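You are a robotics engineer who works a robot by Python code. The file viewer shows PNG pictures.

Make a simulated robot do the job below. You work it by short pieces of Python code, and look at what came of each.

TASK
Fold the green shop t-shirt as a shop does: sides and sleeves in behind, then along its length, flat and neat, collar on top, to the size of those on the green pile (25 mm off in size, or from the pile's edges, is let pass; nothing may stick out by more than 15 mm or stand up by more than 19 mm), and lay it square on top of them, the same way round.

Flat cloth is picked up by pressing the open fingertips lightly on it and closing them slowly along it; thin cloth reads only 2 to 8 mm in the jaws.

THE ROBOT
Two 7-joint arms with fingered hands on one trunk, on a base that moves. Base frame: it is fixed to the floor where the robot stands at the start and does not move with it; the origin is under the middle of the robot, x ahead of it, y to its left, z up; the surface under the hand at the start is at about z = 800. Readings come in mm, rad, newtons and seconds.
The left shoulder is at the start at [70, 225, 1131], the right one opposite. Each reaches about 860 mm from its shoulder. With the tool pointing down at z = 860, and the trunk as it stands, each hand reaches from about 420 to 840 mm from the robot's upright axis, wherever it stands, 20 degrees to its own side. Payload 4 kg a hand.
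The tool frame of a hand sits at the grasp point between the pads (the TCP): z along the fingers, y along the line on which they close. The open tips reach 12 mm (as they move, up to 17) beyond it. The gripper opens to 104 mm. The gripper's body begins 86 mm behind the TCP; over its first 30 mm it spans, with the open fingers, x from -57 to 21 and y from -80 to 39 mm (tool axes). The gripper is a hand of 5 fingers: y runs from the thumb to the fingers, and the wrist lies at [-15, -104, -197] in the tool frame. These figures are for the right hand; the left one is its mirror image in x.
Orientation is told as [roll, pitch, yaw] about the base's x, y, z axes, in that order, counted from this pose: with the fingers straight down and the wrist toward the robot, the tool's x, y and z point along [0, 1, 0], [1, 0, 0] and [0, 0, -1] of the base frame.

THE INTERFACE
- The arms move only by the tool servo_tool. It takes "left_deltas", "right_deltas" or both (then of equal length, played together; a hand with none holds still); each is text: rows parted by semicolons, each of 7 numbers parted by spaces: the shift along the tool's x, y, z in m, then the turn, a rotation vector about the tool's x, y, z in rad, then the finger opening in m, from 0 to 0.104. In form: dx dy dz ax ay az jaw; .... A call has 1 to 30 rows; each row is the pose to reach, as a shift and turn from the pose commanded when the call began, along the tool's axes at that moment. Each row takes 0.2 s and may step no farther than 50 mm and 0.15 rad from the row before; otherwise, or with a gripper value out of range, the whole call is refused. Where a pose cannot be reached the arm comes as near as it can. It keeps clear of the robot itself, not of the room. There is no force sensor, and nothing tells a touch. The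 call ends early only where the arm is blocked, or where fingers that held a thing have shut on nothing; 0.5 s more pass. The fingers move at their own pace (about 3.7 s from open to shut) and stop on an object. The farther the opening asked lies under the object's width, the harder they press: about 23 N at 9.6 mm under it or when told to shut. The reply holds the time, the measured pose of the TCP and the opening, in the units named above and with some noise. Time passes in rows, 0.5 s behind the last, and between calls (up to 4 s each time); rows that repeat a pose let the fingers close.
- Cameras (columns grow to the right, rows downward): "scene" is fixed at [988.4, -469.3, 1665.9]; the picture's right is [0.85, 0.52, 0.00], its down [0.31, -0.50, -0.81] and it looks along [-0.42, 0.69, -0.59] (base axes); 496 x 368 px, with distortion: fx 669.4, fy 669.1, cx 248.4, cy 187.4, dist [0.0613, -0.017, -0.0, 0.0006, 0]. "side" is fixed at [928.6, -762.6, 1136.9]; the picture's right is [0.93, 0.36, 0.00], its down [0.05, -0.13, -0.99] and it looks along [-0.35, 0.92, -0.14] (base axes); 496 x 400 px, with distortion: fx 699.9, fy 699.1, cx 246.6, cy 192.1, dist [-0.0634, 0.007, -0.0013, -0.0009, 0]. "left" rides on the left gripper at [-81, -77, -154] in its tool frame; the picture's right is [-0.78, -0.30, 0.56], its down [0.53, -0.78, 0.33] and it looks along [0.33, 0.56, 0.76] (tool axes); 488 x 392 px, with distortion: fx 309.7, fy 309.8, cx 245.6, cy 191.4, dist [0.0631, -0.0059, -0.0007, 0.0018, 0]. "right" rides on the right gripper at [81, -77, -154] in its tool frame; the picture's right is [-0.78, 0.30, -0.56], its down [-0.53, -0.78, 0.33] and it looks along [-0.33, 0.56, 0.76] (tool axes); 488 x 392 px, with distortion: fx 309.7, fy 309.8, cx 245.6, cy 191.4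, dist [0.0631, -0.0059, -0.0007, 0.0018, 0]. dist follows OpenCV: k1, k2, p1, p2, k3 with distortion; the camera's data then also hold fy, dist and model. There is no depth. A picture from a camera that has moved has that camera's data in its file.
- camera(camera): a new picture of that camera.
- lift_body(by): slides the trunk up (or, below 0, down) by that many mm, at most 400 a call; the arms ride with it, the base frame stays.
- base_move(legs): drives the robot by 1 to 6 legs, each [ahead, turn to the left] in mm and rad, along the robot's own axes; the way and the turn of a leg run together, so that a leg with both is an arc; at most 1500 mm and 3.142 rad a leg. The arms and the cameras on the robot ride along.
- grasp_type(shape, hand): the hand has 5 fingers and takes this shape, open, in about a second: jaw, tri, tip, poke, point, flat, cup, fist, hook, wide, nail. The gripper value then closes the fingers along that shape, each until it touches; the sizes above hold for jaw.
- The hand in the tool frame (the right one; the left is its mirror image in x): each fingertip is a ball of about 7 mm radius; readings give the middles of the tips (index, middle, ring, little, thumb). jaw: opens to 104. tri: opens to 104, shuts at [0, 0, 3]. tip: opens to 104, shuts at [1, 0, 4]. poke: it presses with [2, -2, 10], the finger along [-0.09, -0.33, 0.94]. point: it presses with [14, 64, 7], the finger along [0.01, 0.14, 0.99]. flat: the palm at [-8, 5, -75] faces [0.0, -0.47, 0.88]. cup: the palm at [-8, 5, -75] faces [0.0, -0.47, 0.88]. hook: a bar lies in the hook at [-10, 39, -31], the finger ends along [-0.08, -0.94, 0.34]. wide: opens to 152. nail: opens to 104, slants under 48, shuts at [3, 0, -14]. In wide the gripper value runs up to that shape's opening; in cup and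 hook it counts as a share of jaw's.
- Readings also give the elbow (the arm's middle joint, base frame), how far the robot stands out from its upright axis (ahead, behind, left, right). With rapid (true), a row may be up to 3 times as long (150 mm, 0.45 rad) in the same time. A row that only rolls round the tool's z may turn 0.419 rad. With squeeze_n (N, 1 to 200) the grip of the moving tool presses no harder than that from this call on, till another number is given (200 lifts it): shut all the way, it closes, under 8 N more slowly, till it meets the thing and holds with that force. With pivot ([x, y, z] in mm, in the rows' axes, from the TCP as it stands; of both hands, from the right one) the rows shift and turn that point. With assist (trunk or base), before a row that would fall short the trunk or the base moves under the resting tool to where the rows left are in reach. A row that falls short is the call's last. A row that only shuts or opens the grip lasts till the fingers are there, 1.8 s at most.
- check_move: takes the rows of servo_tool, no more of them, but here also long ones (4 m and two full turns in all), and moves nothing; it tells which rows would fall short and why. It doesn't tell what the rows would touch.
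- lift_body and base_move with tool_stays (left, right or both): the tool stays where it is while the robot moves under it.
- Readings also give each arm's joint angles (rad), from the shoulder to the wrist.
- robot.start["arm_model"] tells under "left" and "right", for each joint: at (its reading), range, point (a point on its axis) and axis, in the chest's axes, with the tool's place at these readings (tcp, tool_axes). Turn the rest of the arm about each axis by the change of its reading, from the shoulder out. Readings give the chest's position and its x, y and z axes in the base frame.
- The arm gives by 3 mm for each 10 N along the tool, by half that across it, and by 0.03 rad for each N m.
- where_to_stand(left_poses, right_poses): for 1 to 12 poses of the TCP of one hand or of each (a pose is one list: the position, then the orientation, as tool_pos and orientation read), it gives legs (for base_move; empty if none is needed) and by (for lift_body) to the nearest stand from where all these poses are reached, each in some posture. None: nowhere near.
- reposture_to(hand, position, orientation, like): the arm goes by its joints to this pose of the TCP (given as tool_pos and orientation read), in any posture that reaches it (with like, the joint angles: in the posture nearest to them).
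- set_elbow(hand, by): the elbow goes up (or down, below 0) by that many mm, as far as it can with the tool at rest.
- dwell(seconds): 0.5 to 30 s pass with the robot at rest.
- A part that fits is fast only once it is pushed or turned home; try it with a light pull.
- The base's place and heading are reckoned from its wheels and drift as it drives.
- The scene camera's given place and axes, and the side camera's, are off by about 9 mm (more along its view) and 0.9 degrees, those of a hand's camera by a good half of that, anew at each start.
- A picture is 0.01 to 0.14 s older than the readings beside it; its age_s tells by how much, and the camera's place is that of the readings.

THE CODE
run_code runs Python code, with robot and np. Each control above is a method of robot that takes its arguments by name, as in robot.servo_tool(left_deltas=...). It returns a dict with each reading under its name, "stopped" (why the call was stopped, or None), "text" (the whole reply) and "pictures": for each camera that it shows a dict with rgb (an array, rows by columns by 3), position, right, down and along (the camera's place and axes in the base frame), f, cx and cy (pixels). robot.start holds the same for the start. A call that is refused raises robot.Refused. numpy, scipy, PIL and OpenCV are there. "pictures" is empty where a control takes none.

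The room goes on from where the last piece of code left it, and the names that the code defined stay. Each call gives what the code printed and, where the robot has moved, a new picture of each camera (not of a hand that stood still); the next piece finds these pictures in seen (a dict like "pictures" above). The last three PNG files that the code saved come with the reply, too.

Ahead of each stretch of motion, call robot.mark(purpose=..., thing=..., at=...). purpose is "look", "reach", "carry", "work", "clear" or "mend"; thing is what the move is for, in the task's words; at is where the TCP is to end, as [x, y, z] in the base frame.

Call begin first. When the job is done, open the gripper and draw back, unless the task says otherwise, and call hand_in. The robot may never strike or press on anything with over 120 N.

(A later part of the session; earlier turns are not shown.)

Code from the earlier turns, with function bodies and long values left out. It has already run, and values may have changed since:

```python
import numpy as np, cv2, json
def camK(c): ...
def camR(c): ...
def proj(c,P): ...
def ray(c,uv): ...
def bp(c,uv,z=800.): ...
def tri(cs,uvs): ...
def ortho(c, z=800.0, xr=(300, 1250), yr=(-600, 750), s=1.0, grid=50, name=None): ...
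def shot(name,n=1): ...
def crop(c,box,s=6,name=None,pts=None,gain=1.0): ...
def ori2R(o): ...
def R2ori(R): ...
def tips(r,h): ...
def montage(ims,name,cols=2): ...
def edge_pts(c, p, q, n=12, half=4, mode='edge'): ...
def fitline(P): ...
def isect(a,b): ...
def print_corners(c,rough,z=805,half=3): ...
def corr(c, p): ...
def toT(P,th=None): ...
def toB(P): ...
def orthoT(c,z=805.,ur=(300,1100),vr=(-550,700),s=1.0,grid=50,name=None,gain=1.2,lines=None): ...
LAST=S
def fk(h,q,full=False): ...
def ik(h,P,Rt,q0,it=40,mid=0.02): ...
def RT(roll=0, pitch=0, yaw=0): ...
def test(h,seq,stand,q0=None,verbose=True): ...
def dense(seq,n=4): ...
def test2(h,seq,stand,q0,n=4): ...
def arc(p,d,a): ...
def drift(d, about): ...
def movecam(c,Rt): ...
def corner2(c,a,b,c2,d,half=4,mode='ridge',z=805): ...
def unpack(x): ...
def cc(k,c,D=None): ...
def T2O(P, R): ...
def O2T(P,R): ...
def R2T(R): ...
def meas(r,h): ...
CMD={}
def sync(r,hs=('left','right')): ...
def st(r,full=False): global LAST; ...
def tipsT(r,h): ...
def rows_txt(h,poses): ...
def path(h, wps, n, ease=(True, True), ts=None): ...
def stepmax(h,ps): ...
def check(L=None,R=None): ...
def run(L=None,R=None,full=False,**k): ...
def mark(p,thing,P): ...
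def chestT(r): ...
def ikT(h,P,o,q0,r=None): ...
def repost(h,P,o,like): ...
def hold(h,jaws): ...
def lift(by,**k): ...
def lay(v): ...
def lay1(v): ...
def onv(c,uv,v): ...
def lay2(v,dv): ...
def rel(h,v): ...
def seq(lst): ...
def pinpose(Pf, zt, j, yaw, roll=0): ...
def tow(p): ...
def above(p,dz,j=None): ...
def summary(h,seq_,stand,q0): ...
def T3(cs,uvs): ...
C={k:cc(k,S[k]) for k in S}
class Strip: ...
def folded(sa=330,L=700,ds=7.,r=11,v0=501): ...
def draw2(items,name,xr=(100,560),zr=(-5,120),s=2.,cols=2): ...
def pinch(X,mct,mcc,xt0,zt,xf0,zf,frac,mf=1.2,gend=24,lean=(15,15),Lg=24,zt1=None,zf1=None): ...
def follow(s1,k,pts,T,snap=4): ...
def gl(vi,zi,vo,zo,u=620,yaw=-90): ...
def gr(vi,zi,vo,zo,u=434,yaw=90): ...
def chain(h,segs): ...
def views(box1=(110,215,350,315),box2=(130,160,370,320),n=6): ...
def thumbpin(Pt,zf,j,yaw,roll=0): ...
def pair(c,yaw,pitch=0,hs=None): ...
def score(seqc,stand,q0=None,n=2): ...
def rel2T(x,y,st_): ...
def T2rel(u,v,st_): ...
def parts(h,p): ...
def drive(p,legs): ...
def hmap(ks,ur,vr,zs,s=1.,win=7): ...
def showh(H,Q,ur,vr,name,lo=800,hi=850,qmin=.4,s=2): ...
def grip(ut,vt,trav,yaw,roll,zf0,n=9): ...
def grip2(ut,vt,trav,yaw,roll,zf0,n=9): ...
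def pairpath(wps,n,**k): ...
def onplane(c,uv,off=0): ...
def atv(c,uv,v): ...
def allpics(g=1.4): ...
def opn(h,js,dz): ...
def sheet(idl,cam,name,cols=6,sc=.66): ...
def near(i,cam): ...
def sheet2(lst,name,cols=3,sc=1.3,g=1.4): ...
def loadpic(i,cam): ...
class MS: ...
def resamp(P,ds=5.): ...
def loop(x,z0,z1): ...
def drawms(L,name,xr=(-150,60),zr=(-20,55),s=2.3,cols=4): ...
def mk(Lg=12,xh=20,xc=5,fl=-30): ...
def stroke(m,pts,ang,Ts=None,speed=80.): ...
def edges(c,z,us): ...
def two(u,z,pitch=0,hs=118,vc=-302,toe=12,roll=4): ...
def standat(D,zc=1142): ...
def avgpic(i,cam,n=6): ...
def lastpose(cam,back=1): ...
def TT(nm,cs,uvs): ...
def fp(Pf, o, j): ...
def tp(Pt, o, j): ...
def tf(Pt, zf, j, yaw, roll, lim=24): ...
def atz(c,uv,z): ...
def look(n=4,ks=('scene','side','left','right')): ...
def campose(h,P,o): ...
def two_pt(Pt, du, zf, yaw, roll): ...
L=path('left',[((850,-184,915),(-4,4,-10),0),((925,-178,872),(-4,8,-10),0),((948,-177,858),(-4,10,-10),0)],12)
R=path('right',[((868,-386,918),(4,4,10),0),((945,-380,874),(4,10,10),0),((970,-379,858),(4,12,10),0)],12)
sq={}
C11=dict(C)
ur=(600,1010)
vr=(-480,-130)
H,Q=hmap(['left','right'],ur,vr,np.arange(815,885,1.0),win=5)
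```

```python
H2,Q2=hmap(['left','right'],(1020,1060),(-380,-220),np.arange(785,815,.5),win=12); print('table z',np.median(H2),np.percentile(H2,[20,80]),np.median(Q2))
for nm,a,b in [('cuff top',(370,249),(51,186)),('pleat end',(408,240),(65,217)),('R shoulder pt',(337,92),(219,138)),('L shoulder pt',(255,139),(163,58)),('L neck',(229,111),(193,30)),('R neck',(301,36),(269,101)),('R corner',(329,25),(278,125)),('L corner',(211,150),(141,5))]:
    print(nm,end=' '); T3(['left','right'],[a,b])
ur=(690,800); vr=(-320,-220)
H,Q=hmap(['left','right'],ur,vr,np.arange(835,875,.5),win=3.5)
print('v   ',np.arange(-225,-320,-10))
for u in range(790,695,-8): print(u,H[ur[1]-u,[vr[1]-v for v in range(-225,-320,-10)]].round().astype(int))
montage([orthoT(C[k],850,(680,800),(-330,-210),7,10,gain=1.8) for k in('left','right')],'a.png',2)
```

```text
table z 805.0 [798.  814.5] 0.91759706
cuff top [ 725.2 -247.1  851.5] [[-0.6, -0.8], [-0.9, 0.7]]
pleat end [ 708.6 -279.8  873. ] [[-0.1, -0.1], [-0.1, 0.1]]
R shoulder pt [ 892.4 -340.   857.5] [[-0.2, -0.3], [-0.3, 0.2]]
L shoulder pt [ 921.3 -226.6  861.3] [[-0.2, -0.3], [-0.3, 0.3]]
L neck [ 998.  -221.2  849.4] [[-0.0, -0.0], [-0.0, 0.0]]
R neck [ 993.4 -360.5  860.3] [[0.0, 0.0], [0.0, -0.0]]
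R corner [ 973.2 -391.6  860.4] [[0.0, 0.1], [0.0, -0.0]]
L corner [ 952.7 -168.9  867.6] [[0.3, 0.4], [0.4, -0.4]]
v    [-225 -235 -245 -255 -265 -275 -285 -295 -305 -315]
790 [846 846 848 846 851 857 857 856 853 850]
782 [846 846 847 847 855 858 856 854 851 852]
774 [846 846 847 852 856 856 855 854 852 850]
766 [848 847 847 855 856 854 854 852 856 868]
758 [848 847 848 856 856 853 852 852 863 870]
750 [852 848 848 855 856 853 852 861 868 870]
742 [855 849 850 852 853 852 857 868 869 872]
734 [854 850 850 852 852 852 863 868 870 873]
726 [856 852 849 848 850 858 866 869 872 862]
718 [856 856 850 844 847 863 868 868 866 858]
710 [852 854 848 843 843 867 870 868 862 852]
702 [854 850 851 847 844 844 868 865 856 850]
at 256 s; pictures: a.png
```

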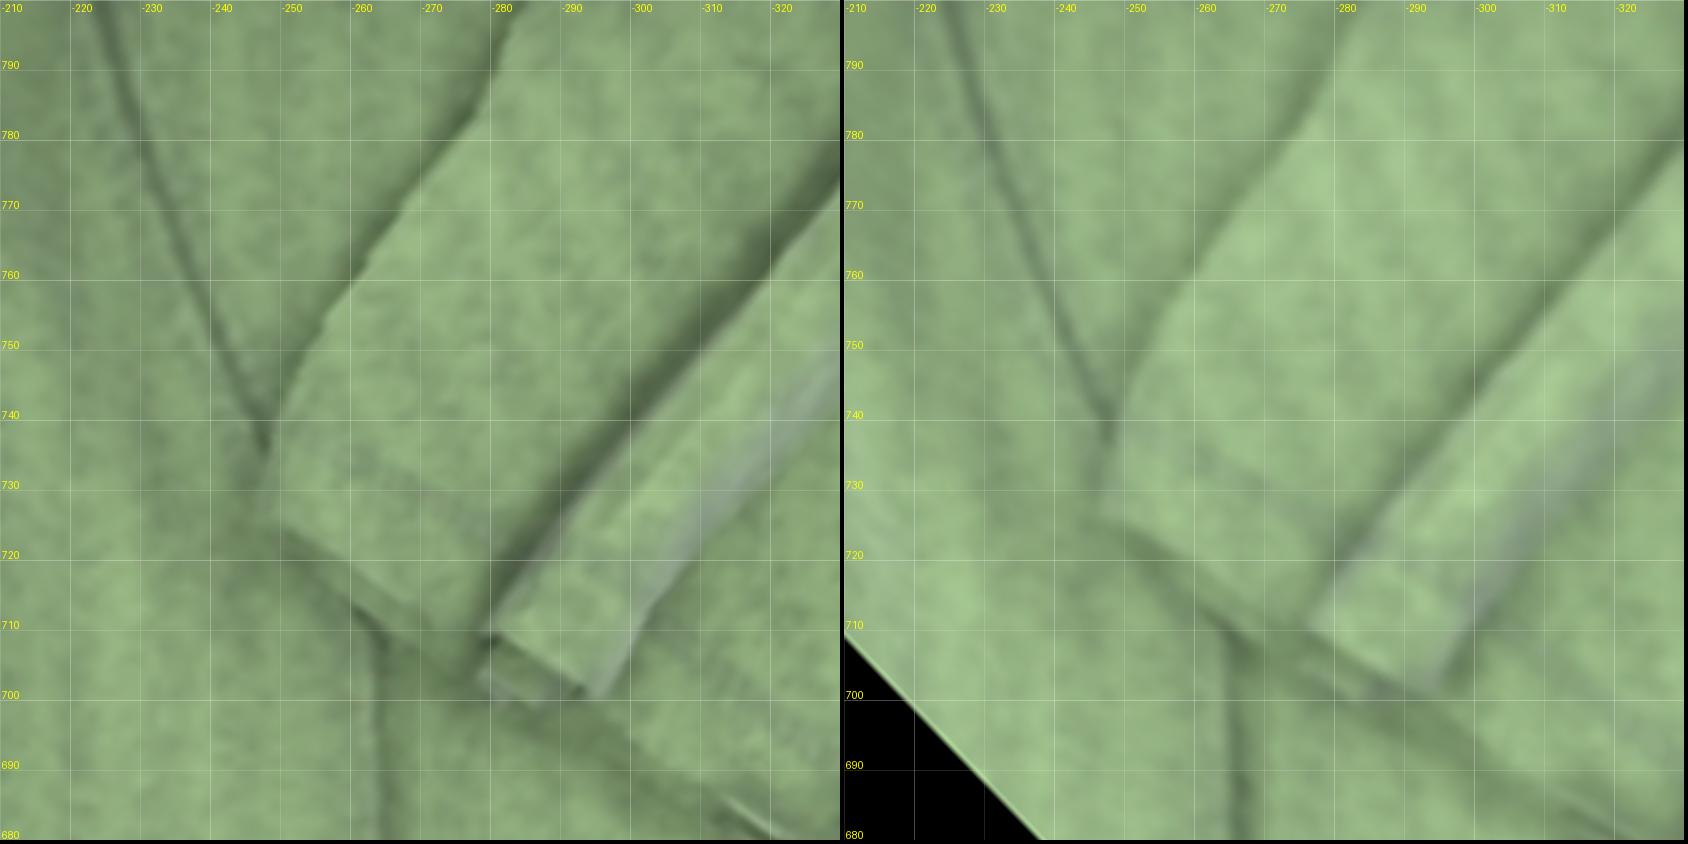

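```python
mark('mend','right sleeve: take its cuff to spread it flat',(752,-277,858))
o=(0,0,-28); Pf=np.array([776,-290,854.])
p=fp(Pf,o,40)
L=path('left',[(p[0]+[-4,10,50],o,42),(p[0],o,40)],11)
check(L,None); r=run(L,None,True)
look(4,('left','right')); print(tipsT(r,'left').round(1))
montage([crop(C['left'],(130,100,488,380),2,gain=1.8),crop(C['right'],(0,60,358,340),2,gain=1.8)],'a.png',2)
```

```text
left 11 rows, max step 27.2 mm 0.079 rad
every row is in reach
left fingertips at the last pose, as now bent (base frame): [[825.0, -162.0, 854.0], [830.0, -146.0, 854.0], [836.0, -130.0, 858.0], [842.0, -116.0, 870.0], [756.0, -133.0, 855.0]]
t 258.5 stopped None chest [ 196.7 -201.1 1140.3] hd -6.6
  left [ 751.9 -275.9  857.9] [  0.1   0.1 -28.1] gap 40.3 meas-cmd [ 0.2  1.2 -0.3] q [ 1.43  0.42 -1.66  1.74  0.83 -1.12  1.14]
    tips [[-5.6, 27.1, 4.3], [12.2, 27.1, 4.4], [26.8, 28.1, 0.1], [42.8, 30.2, -12.2], [0.8, -27.9, 2.8]]
  right [ 734.6 -393.4 1039.3] [ 4.2 -9.8 10. ] gap 58.5 meas-cmd [-0.4 -0.4 -0.7] q [ 1.48  0.65 -1.11  1.73  1.29 -1.59  0.73]
    tips [[6.5, 36.9, 3.6], [-10.7, 37.4, 4.1], [-27.2, 37.5, 0.1], [-42.2, 38.8, -11.5], [0.2, -38.7, 2.9]]
[[ 773.2 -293.6  853.6]
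 [ 781.5 -277.9  853.6]
 [ 789.3 -265.5  857.9]
 [ 798.6 -252.4  870.2]
 [ 727.6 -262.1  855. ]]
at 258 s; pictures: scene, left, side, a.png
```

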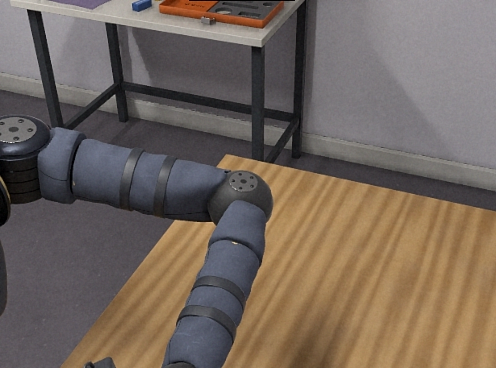

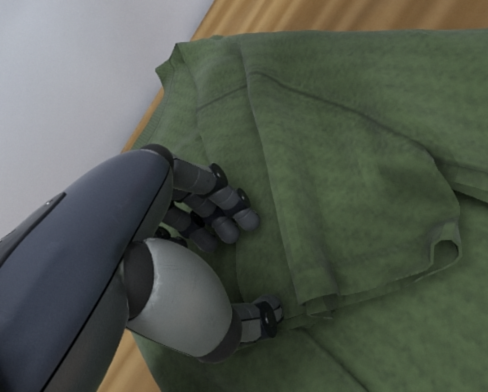

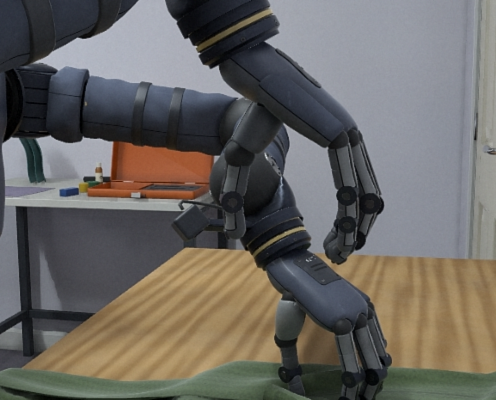

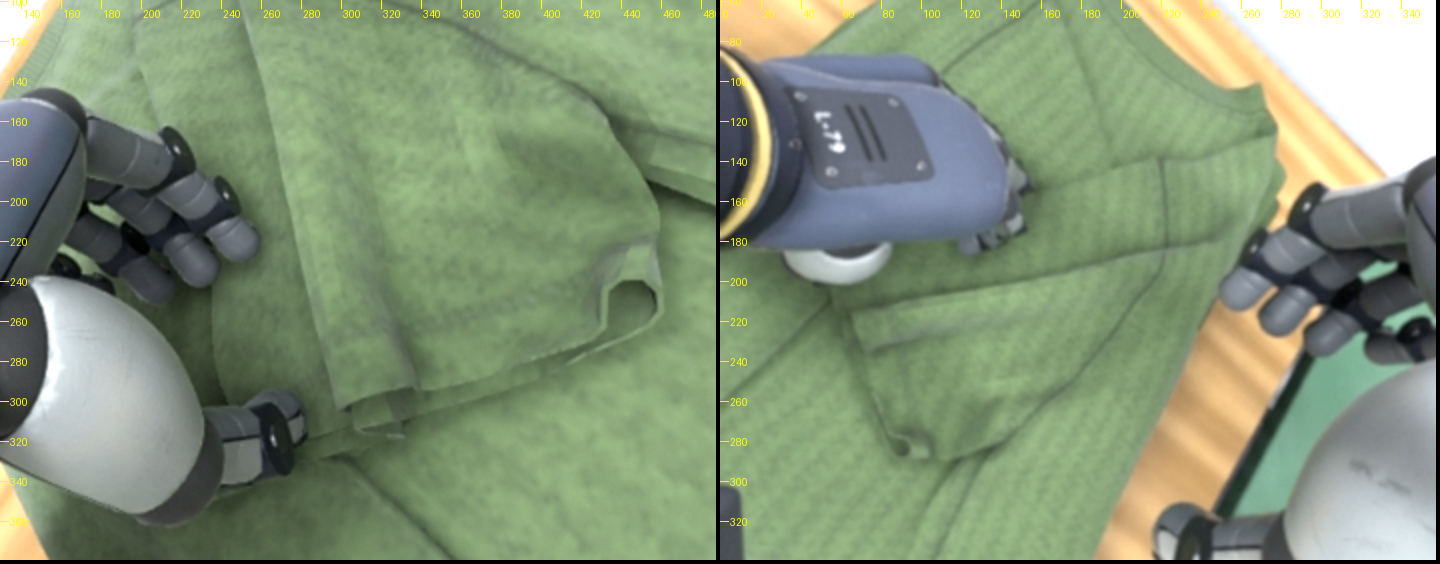

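```python
Pf=np.array([776,-290.5,852.])
def fz(j,zt): return fp(Pf,(0,np.degrees(np.arcsin((Pf[2]-zt+1.4)/(j+15))),-28),j)
L=[fz(40,851.6)]+[fz(j,z) for j,z in((35,851.4),(30,851.4),(25,851.4),(20,851.4),(15,851.6),(10,852),(5,852.3))]
L+=[(L[-1][0],L[-1][1],0.)]*2
keep=dict(CMD); CMD['left']=list(L[-1]); L+=path('left',[(L[-1][0]+[2,3,22],(0,2,-30),0)],3,ease=(True,False)); CMD.update(keep)
r=run(L,None,True)
look(4,('left','right','side'))
montage([crop(C['left'],(130,100,488,380),3,gain=1.8),crop(C['side'],(230,300,420,400),5,gain=1.8)],'a.png',1)
```

```text
t 261.9 stopped None chest [ 196.8 -201.1 1141.8] hd -6.6
  left [ 768.6 -281.3  877.8] [ -0.1   1.9 -30.1] gap 5.9 meas-cmd [-0.4  1.4  0.2] q [ 1.46  0.42 -1.65  1.7   0.87 -1.08  1.08]
    tips [[-7.0, 10.9, 2.9], [10.6, 9.1, 2.9], [27.1, 4.8, -0.5], [42.6, 7.3, -11.1], [-2.3, -5.1, 1.0]]
  right [ 734.7 -393.4 1039.2] [ 4.2 -9.8 10. ] gap 58.5 meas-cmd [-0.3 -0.4 -0.8] q [ 1.48  0.65 -1.11  1.73  1.28 -1.59  0.73]
    tips [[6.5, 36.9, 3.6], [-10.7, 37.4, 4.1], [-27.2, 37.5, 0.1], [-42.2, 38.8, -11.5], [0.2, -38.7, 2.9]]
at 262 s; pictures: scene, left, side, a.png
```

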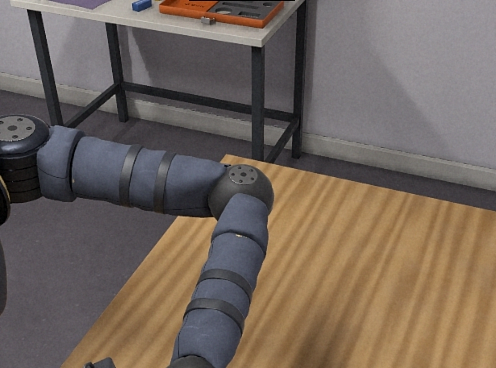

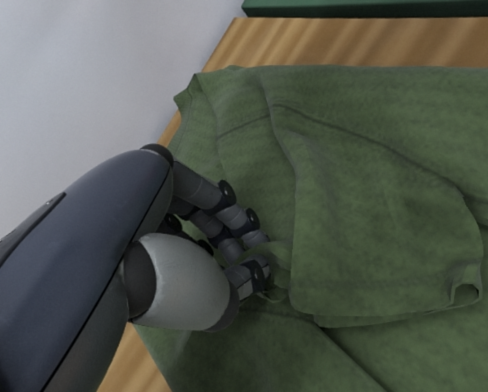

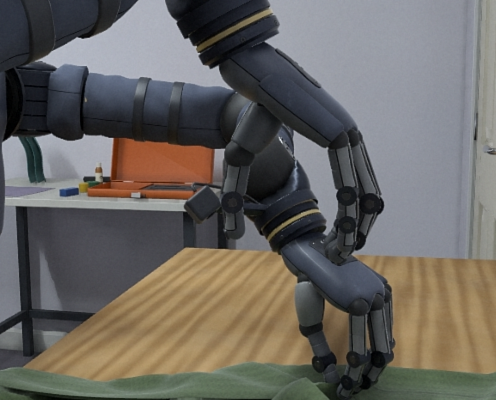

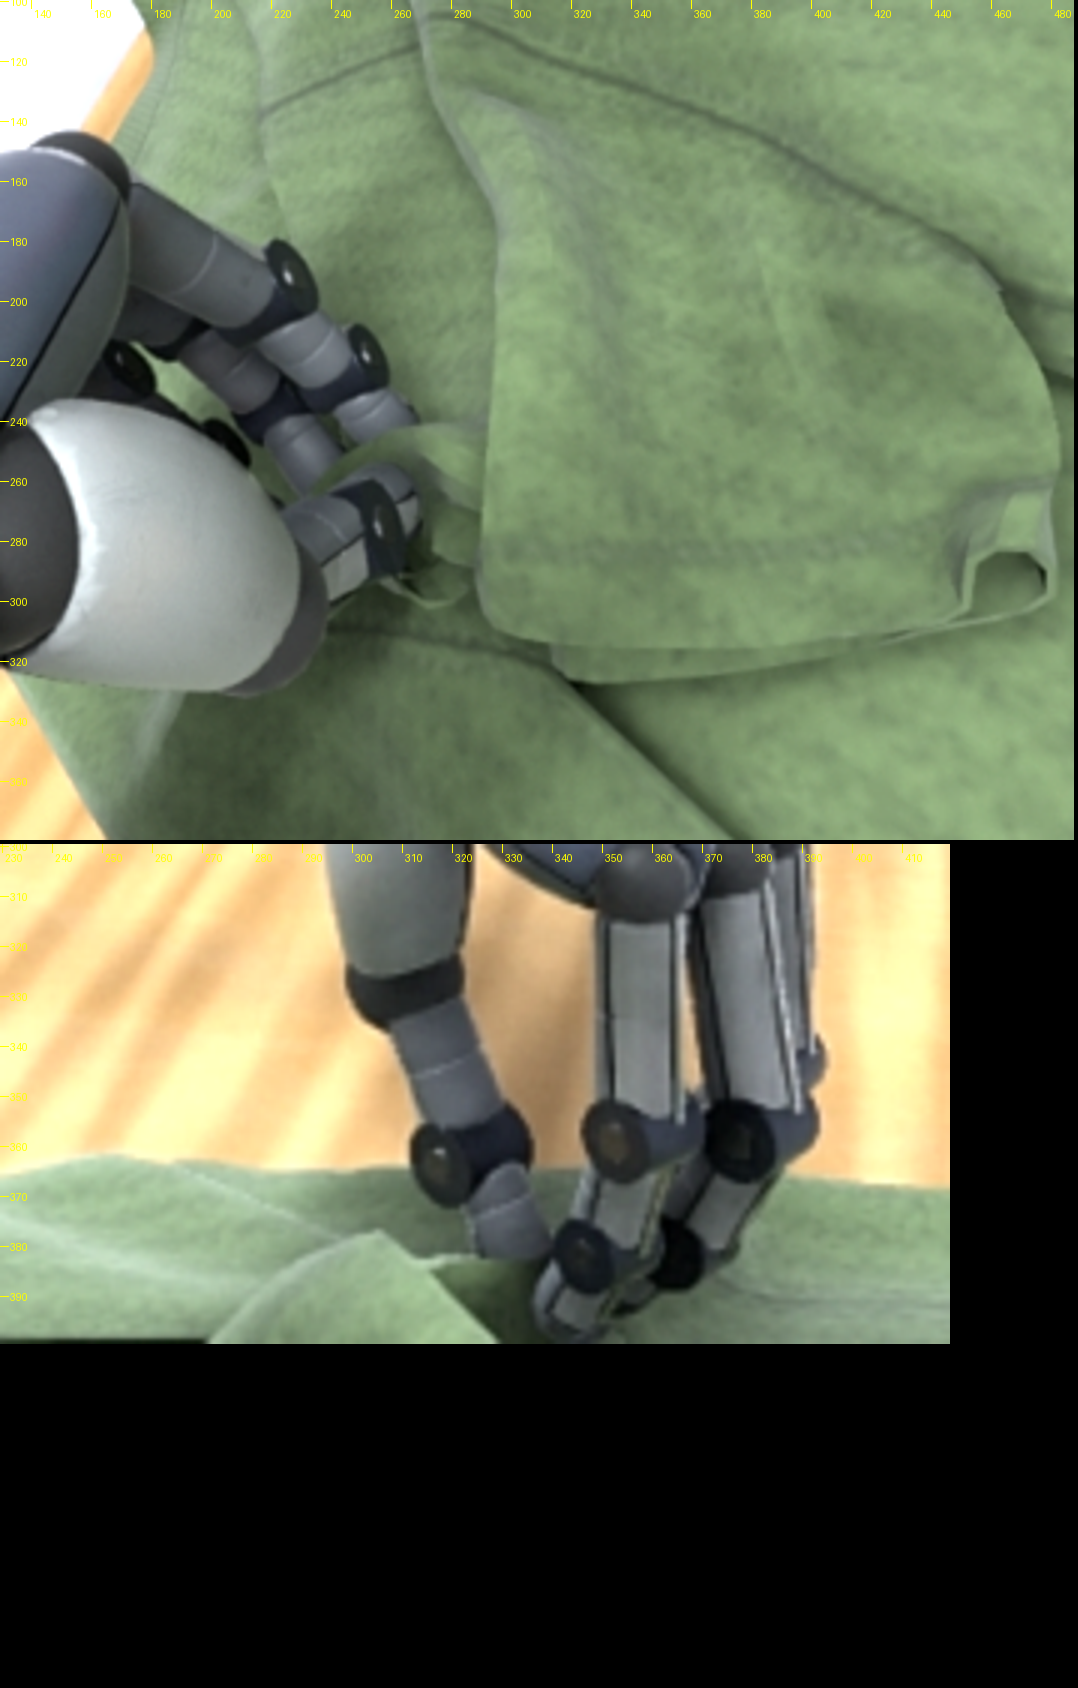

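```python
montage([orthoT(c,847,(640,860),(-400,-150),3.8,10,gain=1.8) for c in (C11['left'],C['left'])],'a.png',2)
```

```text
at 262 s; pictures: a.png
```

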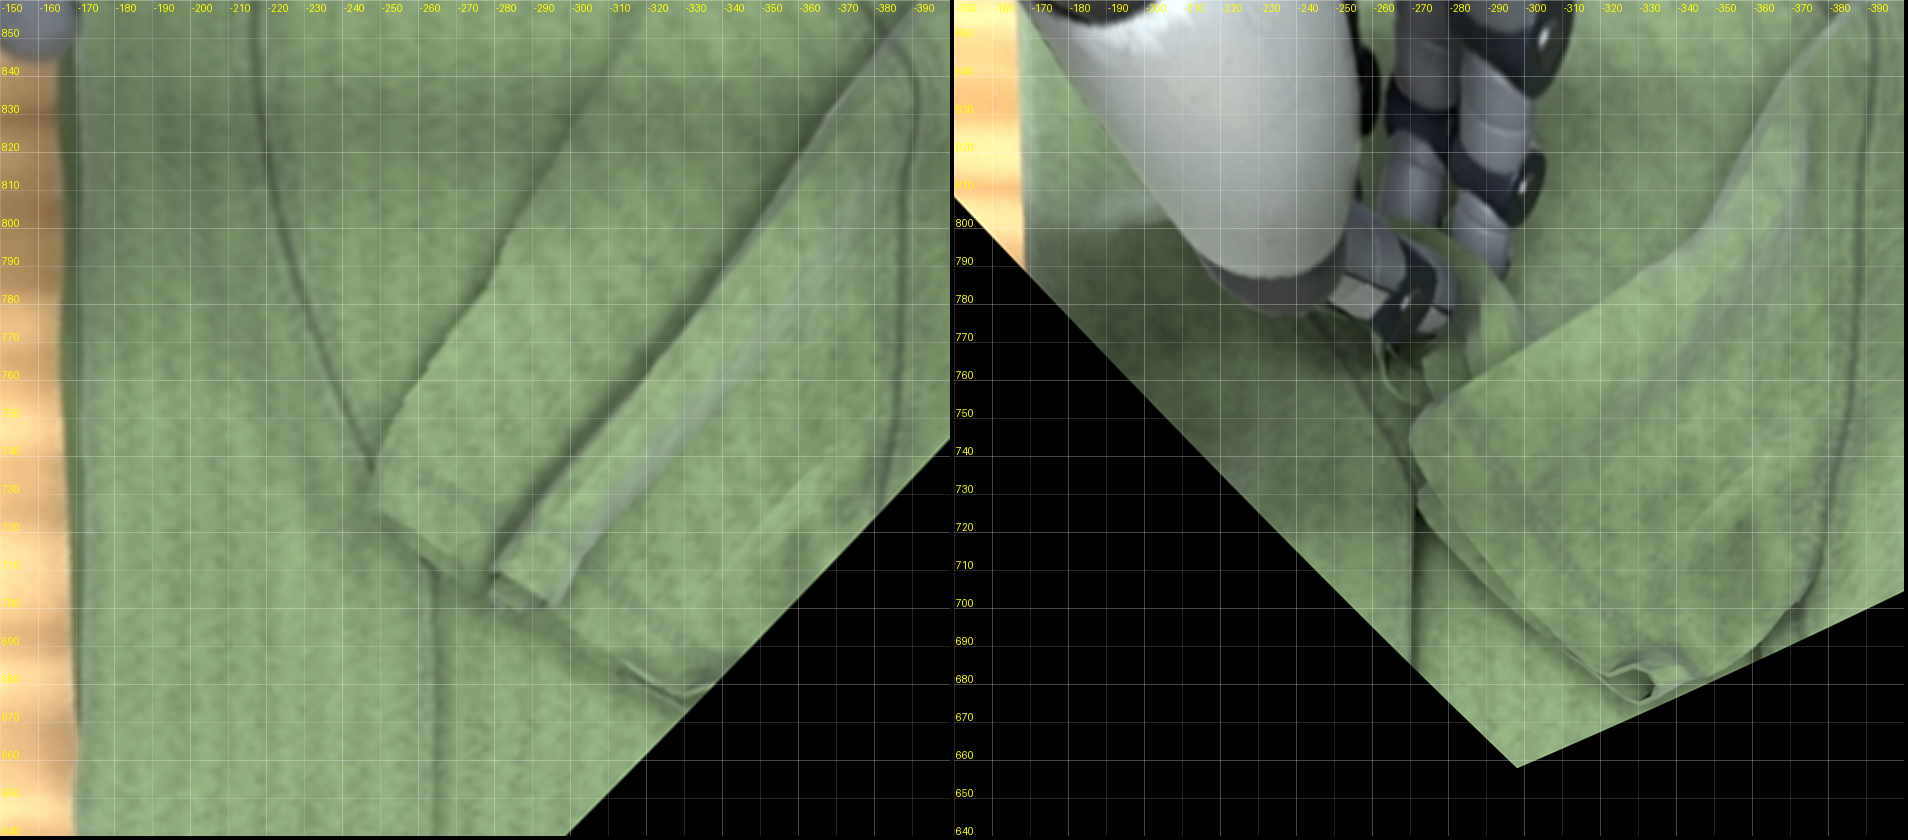

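```python
mark('mend','right sleeve: spread it flat across the back',(825,-260,862))
L=path('left',[((785,-276,910),(0,0,-38),0)],4,ease=(True,False))
r=run(L,None,True)
look(4,('left','right','side'))
montage([crop(C['left'],(100,60,488,392),2,gain=1.8),crop(C['side'],(200,280,460,400),3,gain=1.8),orthoT(C['left'],847,(640,860),(-400,-150),3,10,gain=1.8),crop(C['right'],(0,0,388,332),2,gain=1.8)],'a.png',2)
```

```text
t 263.5 stopped None chest [ 196.9 -201.3 1141.9] hd -6.6
  left [ 785.1 -275.5  909.9] [  0.1  -0.1 -38.3] gap 4.8 meas-cmd [ 0.1  0.5 -0.1] q [ 1.52  0.44 -1.61  1.62  1.08 -1.02  0.78]
    tips [[-6.7, 9.6, 4.3], [10.6, 9.1, 2.9], [27.2, 4.3, -0.1], [42.7, 5.7, -12.0], [-2.3, -5.1, 1.0]]
  right [ 734.6 -393.6 1039.2] [ 4.2 -9.8 10. ] gap 58.5 meas-cmd [-0.4 -0.6 -0.8] q [ 1.48  0.65 -1.11  1.73  1.28 -1.59  0.73]
    tips [[6.5, 36.9, 3.6], [-10.7, 37.4, 4.1], [-27.2, 37.5, 0.1], [-42.2, 38.8, -11.5], [0.2, -38.7, 2.9]]
at 264 s; pictures: scene, left, side, a.png
```

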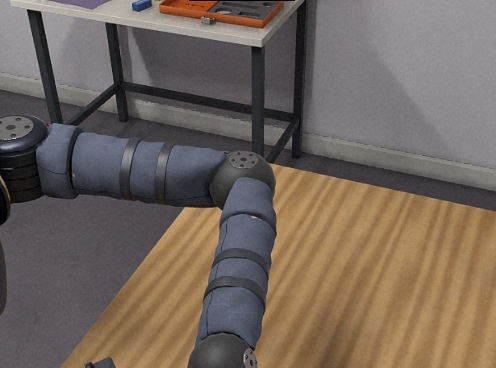

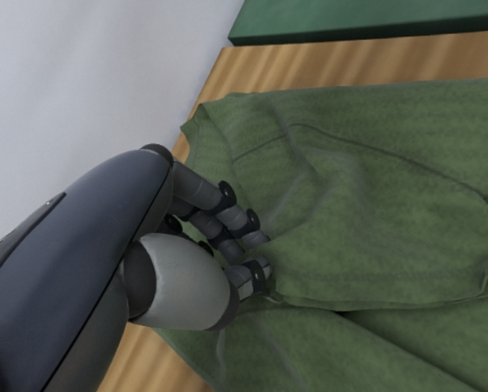

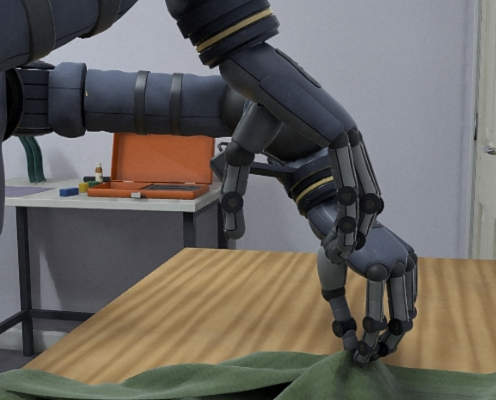

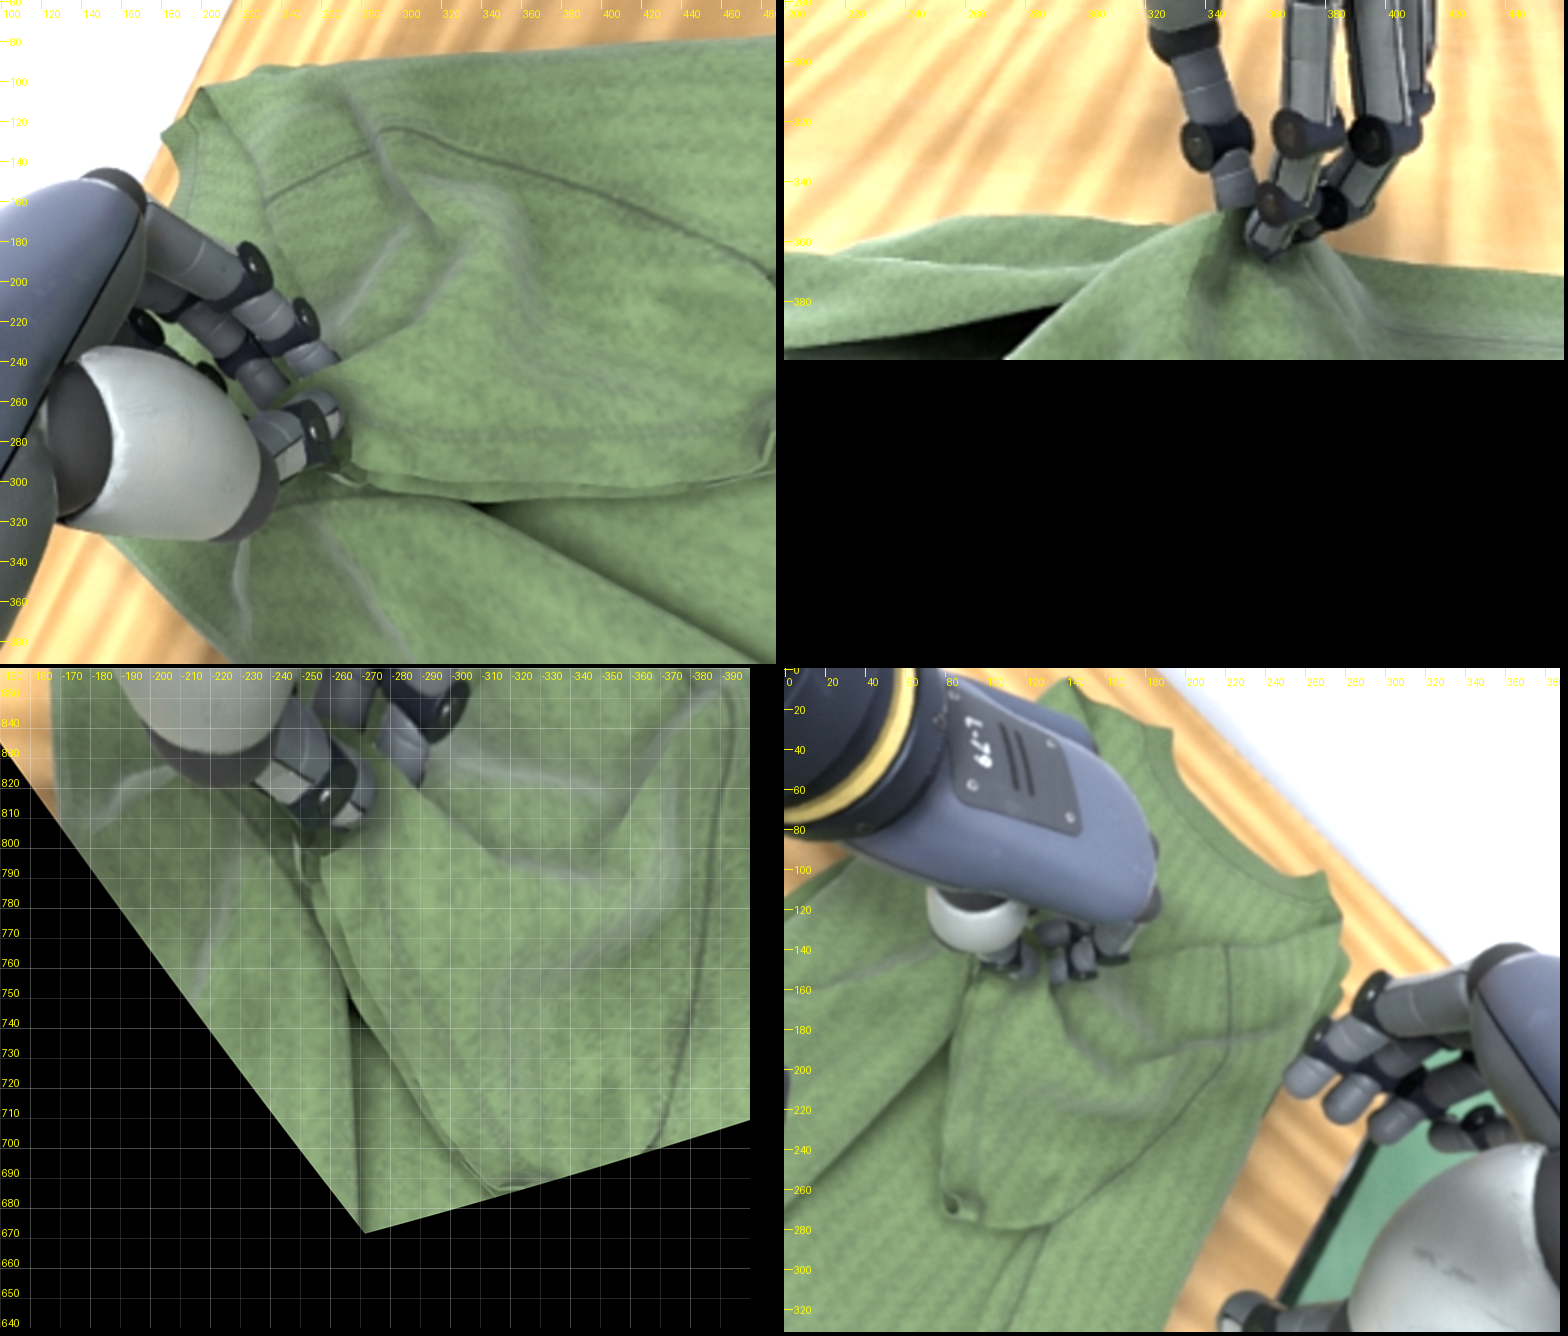

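```python
mark('mend','sleeves: set them back and let go',(752,-277,880))
Pf=np.array([774,-289.5,852.6])
p=fz(5,853)
L=path('left',[(p[0]+[0,2,22],(0,3,-30),0),above(p,0,0)],6)
L+=[fz(j,z) for j,z in((11,852.5),(17,852),(23,851.8),(29,851.8),(35,851.8),(41,851.8),(46,851.8))]
keep=dict(CMD); CMD['left']=list(L[-1]); L+=path('left',[(L[-1][0]+[6,12,55],(0,0,-34),46)],4); CMD.update(keep)
r=run(L,None)
look(5,('left','right','side'))
montage([crop(C['left'],(100,60,488,392),2,gain=1.8),crop(C['side'],(0,300,496,400),2,gain=1.8),orthoT(C['left'],847,(640,860),(-400,-150),3.5,10,gain=1.8),crop(C['right'],(0,0,388,332),2,gain=1.8)],'a.png',2)
```

```text
t 267.4 stopped None chest [ 196.8 -201.4 1142.5] hd -6.6
  left [ 752.3 -262.1  910.1] [  0.3  -0.1 -34.1] gap 44.4 meas-cmd [-0.7  1.  -0.6] q [ 1.52  0.48 -1.62  1.78  0.99 -1.1   0.97]
  right [ 734.6 -393.7 1039.1] [ 4.2 -9.8 10. ] gap 58.5 meas-cmd [-0.4 -0.7 -0.9] q [ 1.48  0.65 -1.11  1.73  1.28 -1.58  0.73]
at 267 s; pictures: scene, left, side, a.png
```

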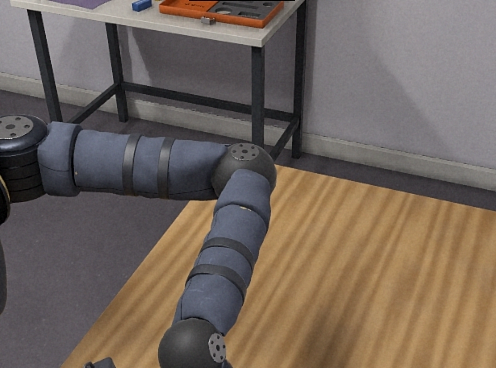

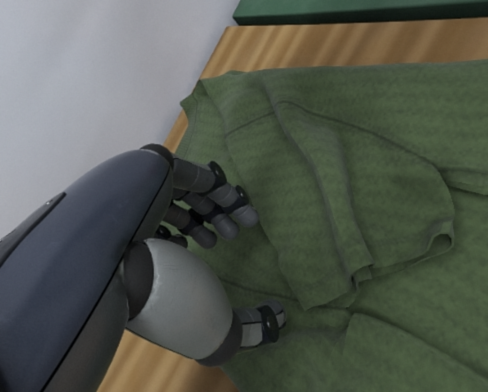

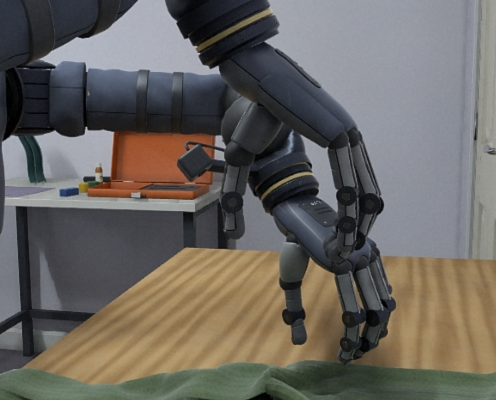

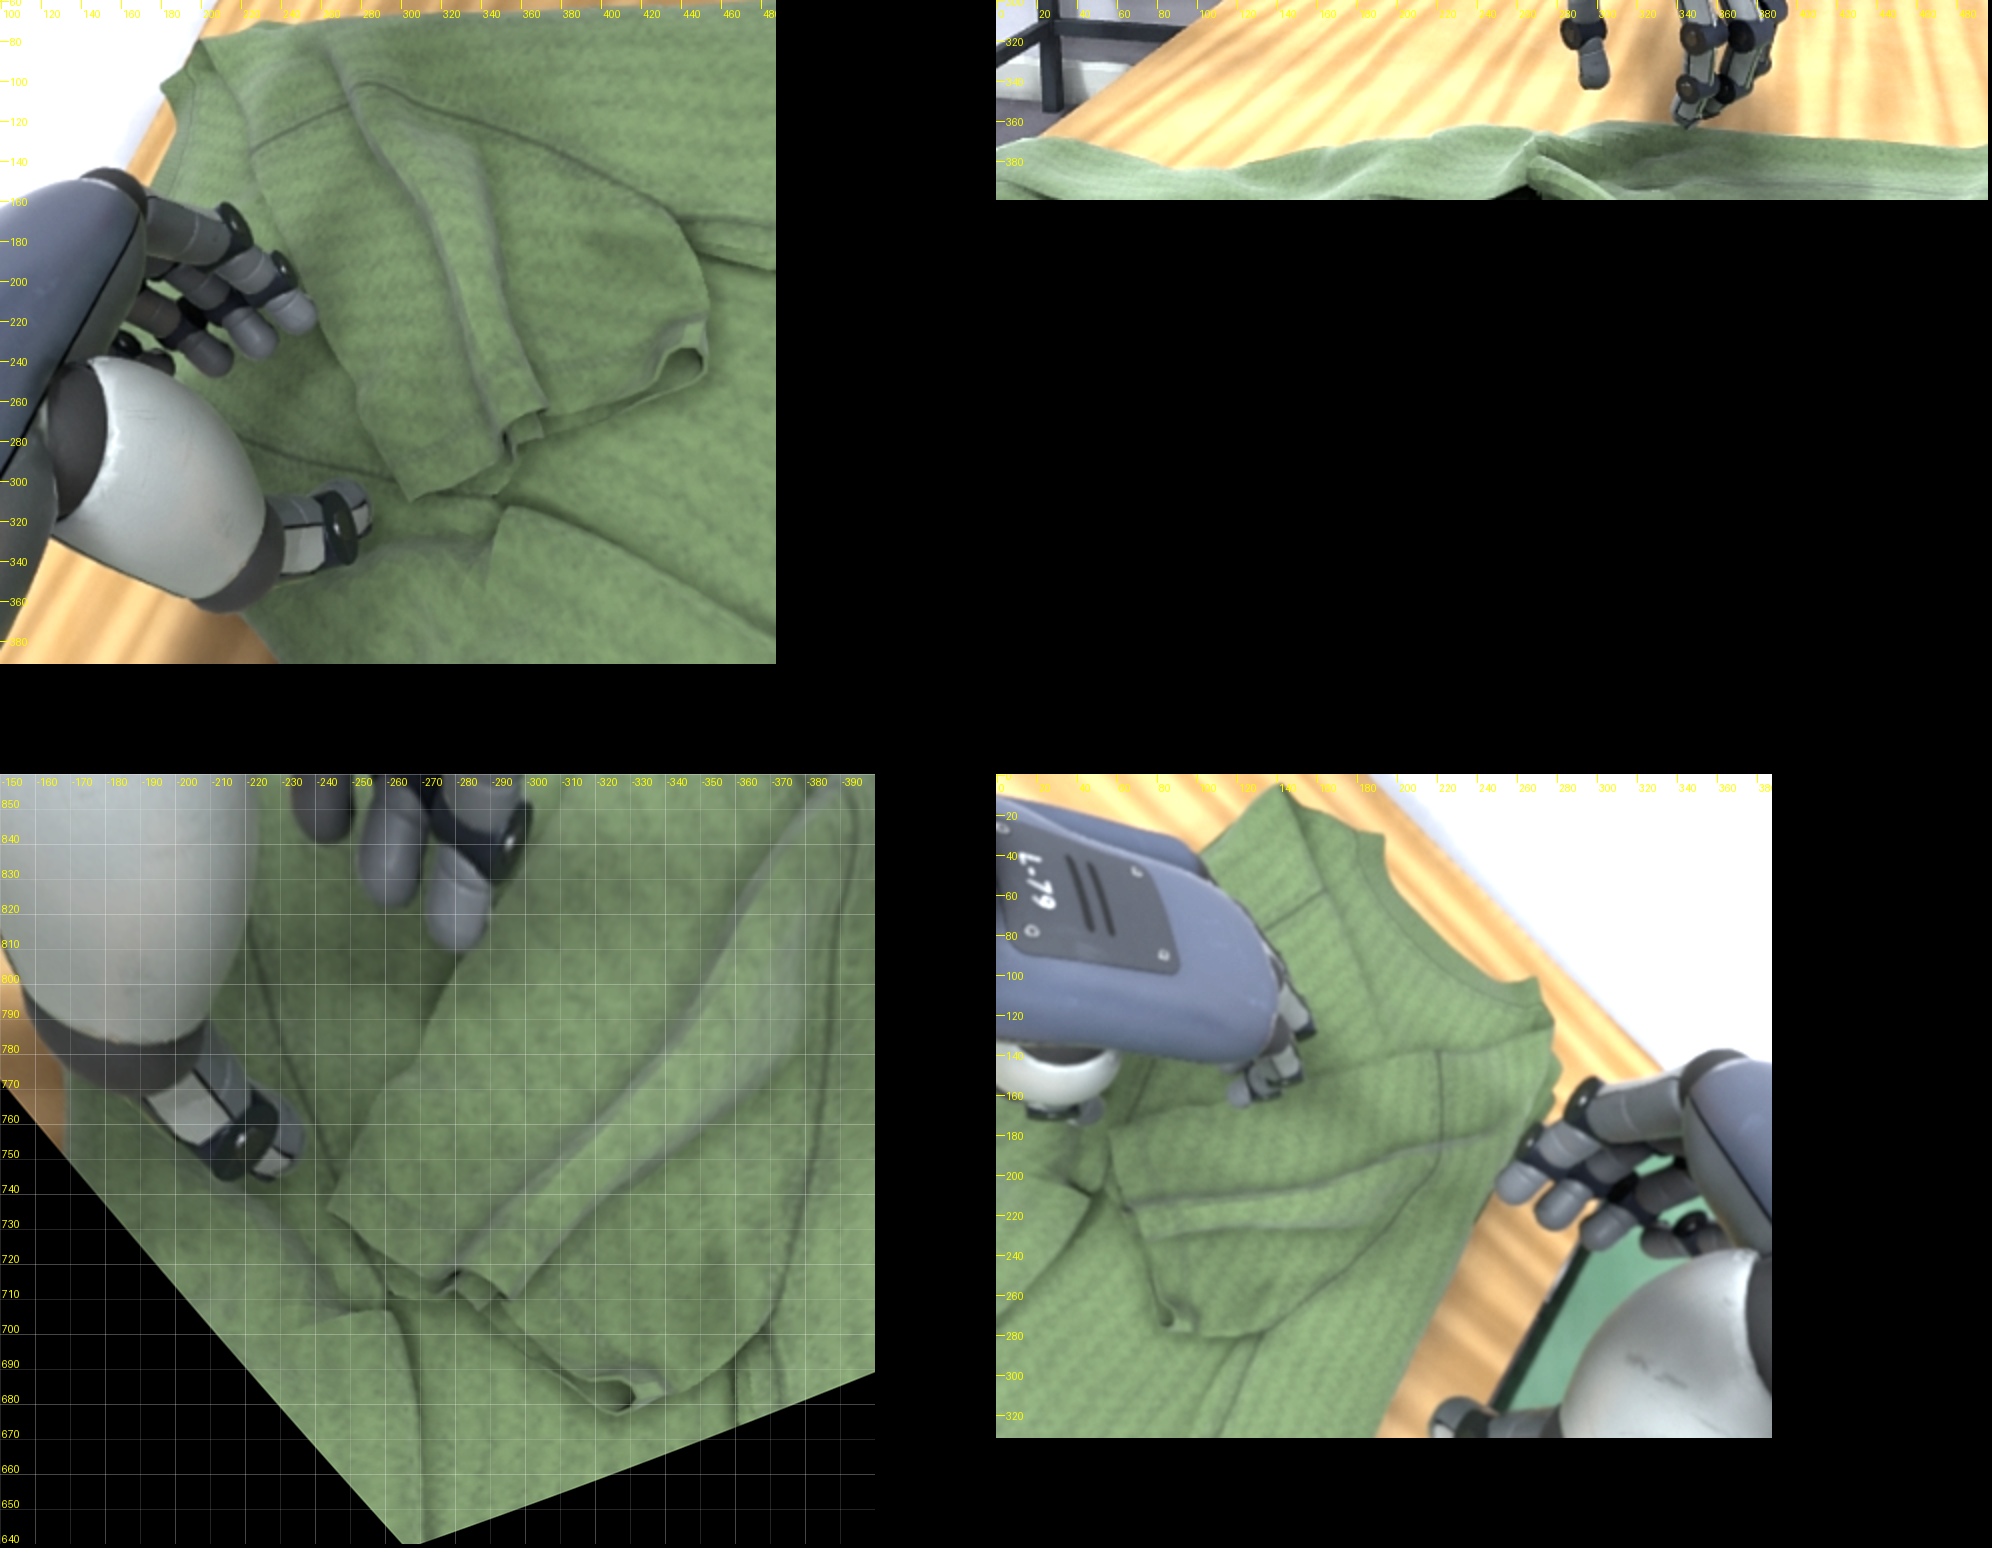

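```python
look(4)
def big(k,s=2,g=1.2):
    c=C[k] if isinstance(k,str) else k
    h,w=c['rgb'].shape[:2]
    return crop(c,(0,0,w,h),s,gain=g)
montage([big('left'),big('right')],'a.png')
montage([big('scene'),big('side')],'b.png')
orthoT(C11['left'],848,(560,1030),(-500,-100),2,50,None,1.3)
montage([orthoT(C11['left'],848,(560,1030),(-500,-100),2,50,None,1.3),orthoT(C11['right'],848,(560,1030),(-500,-100),2,50,None,1.3)],'c.png')
```

```text
at 267 s; pictures: a.png, b.png, c.png
```

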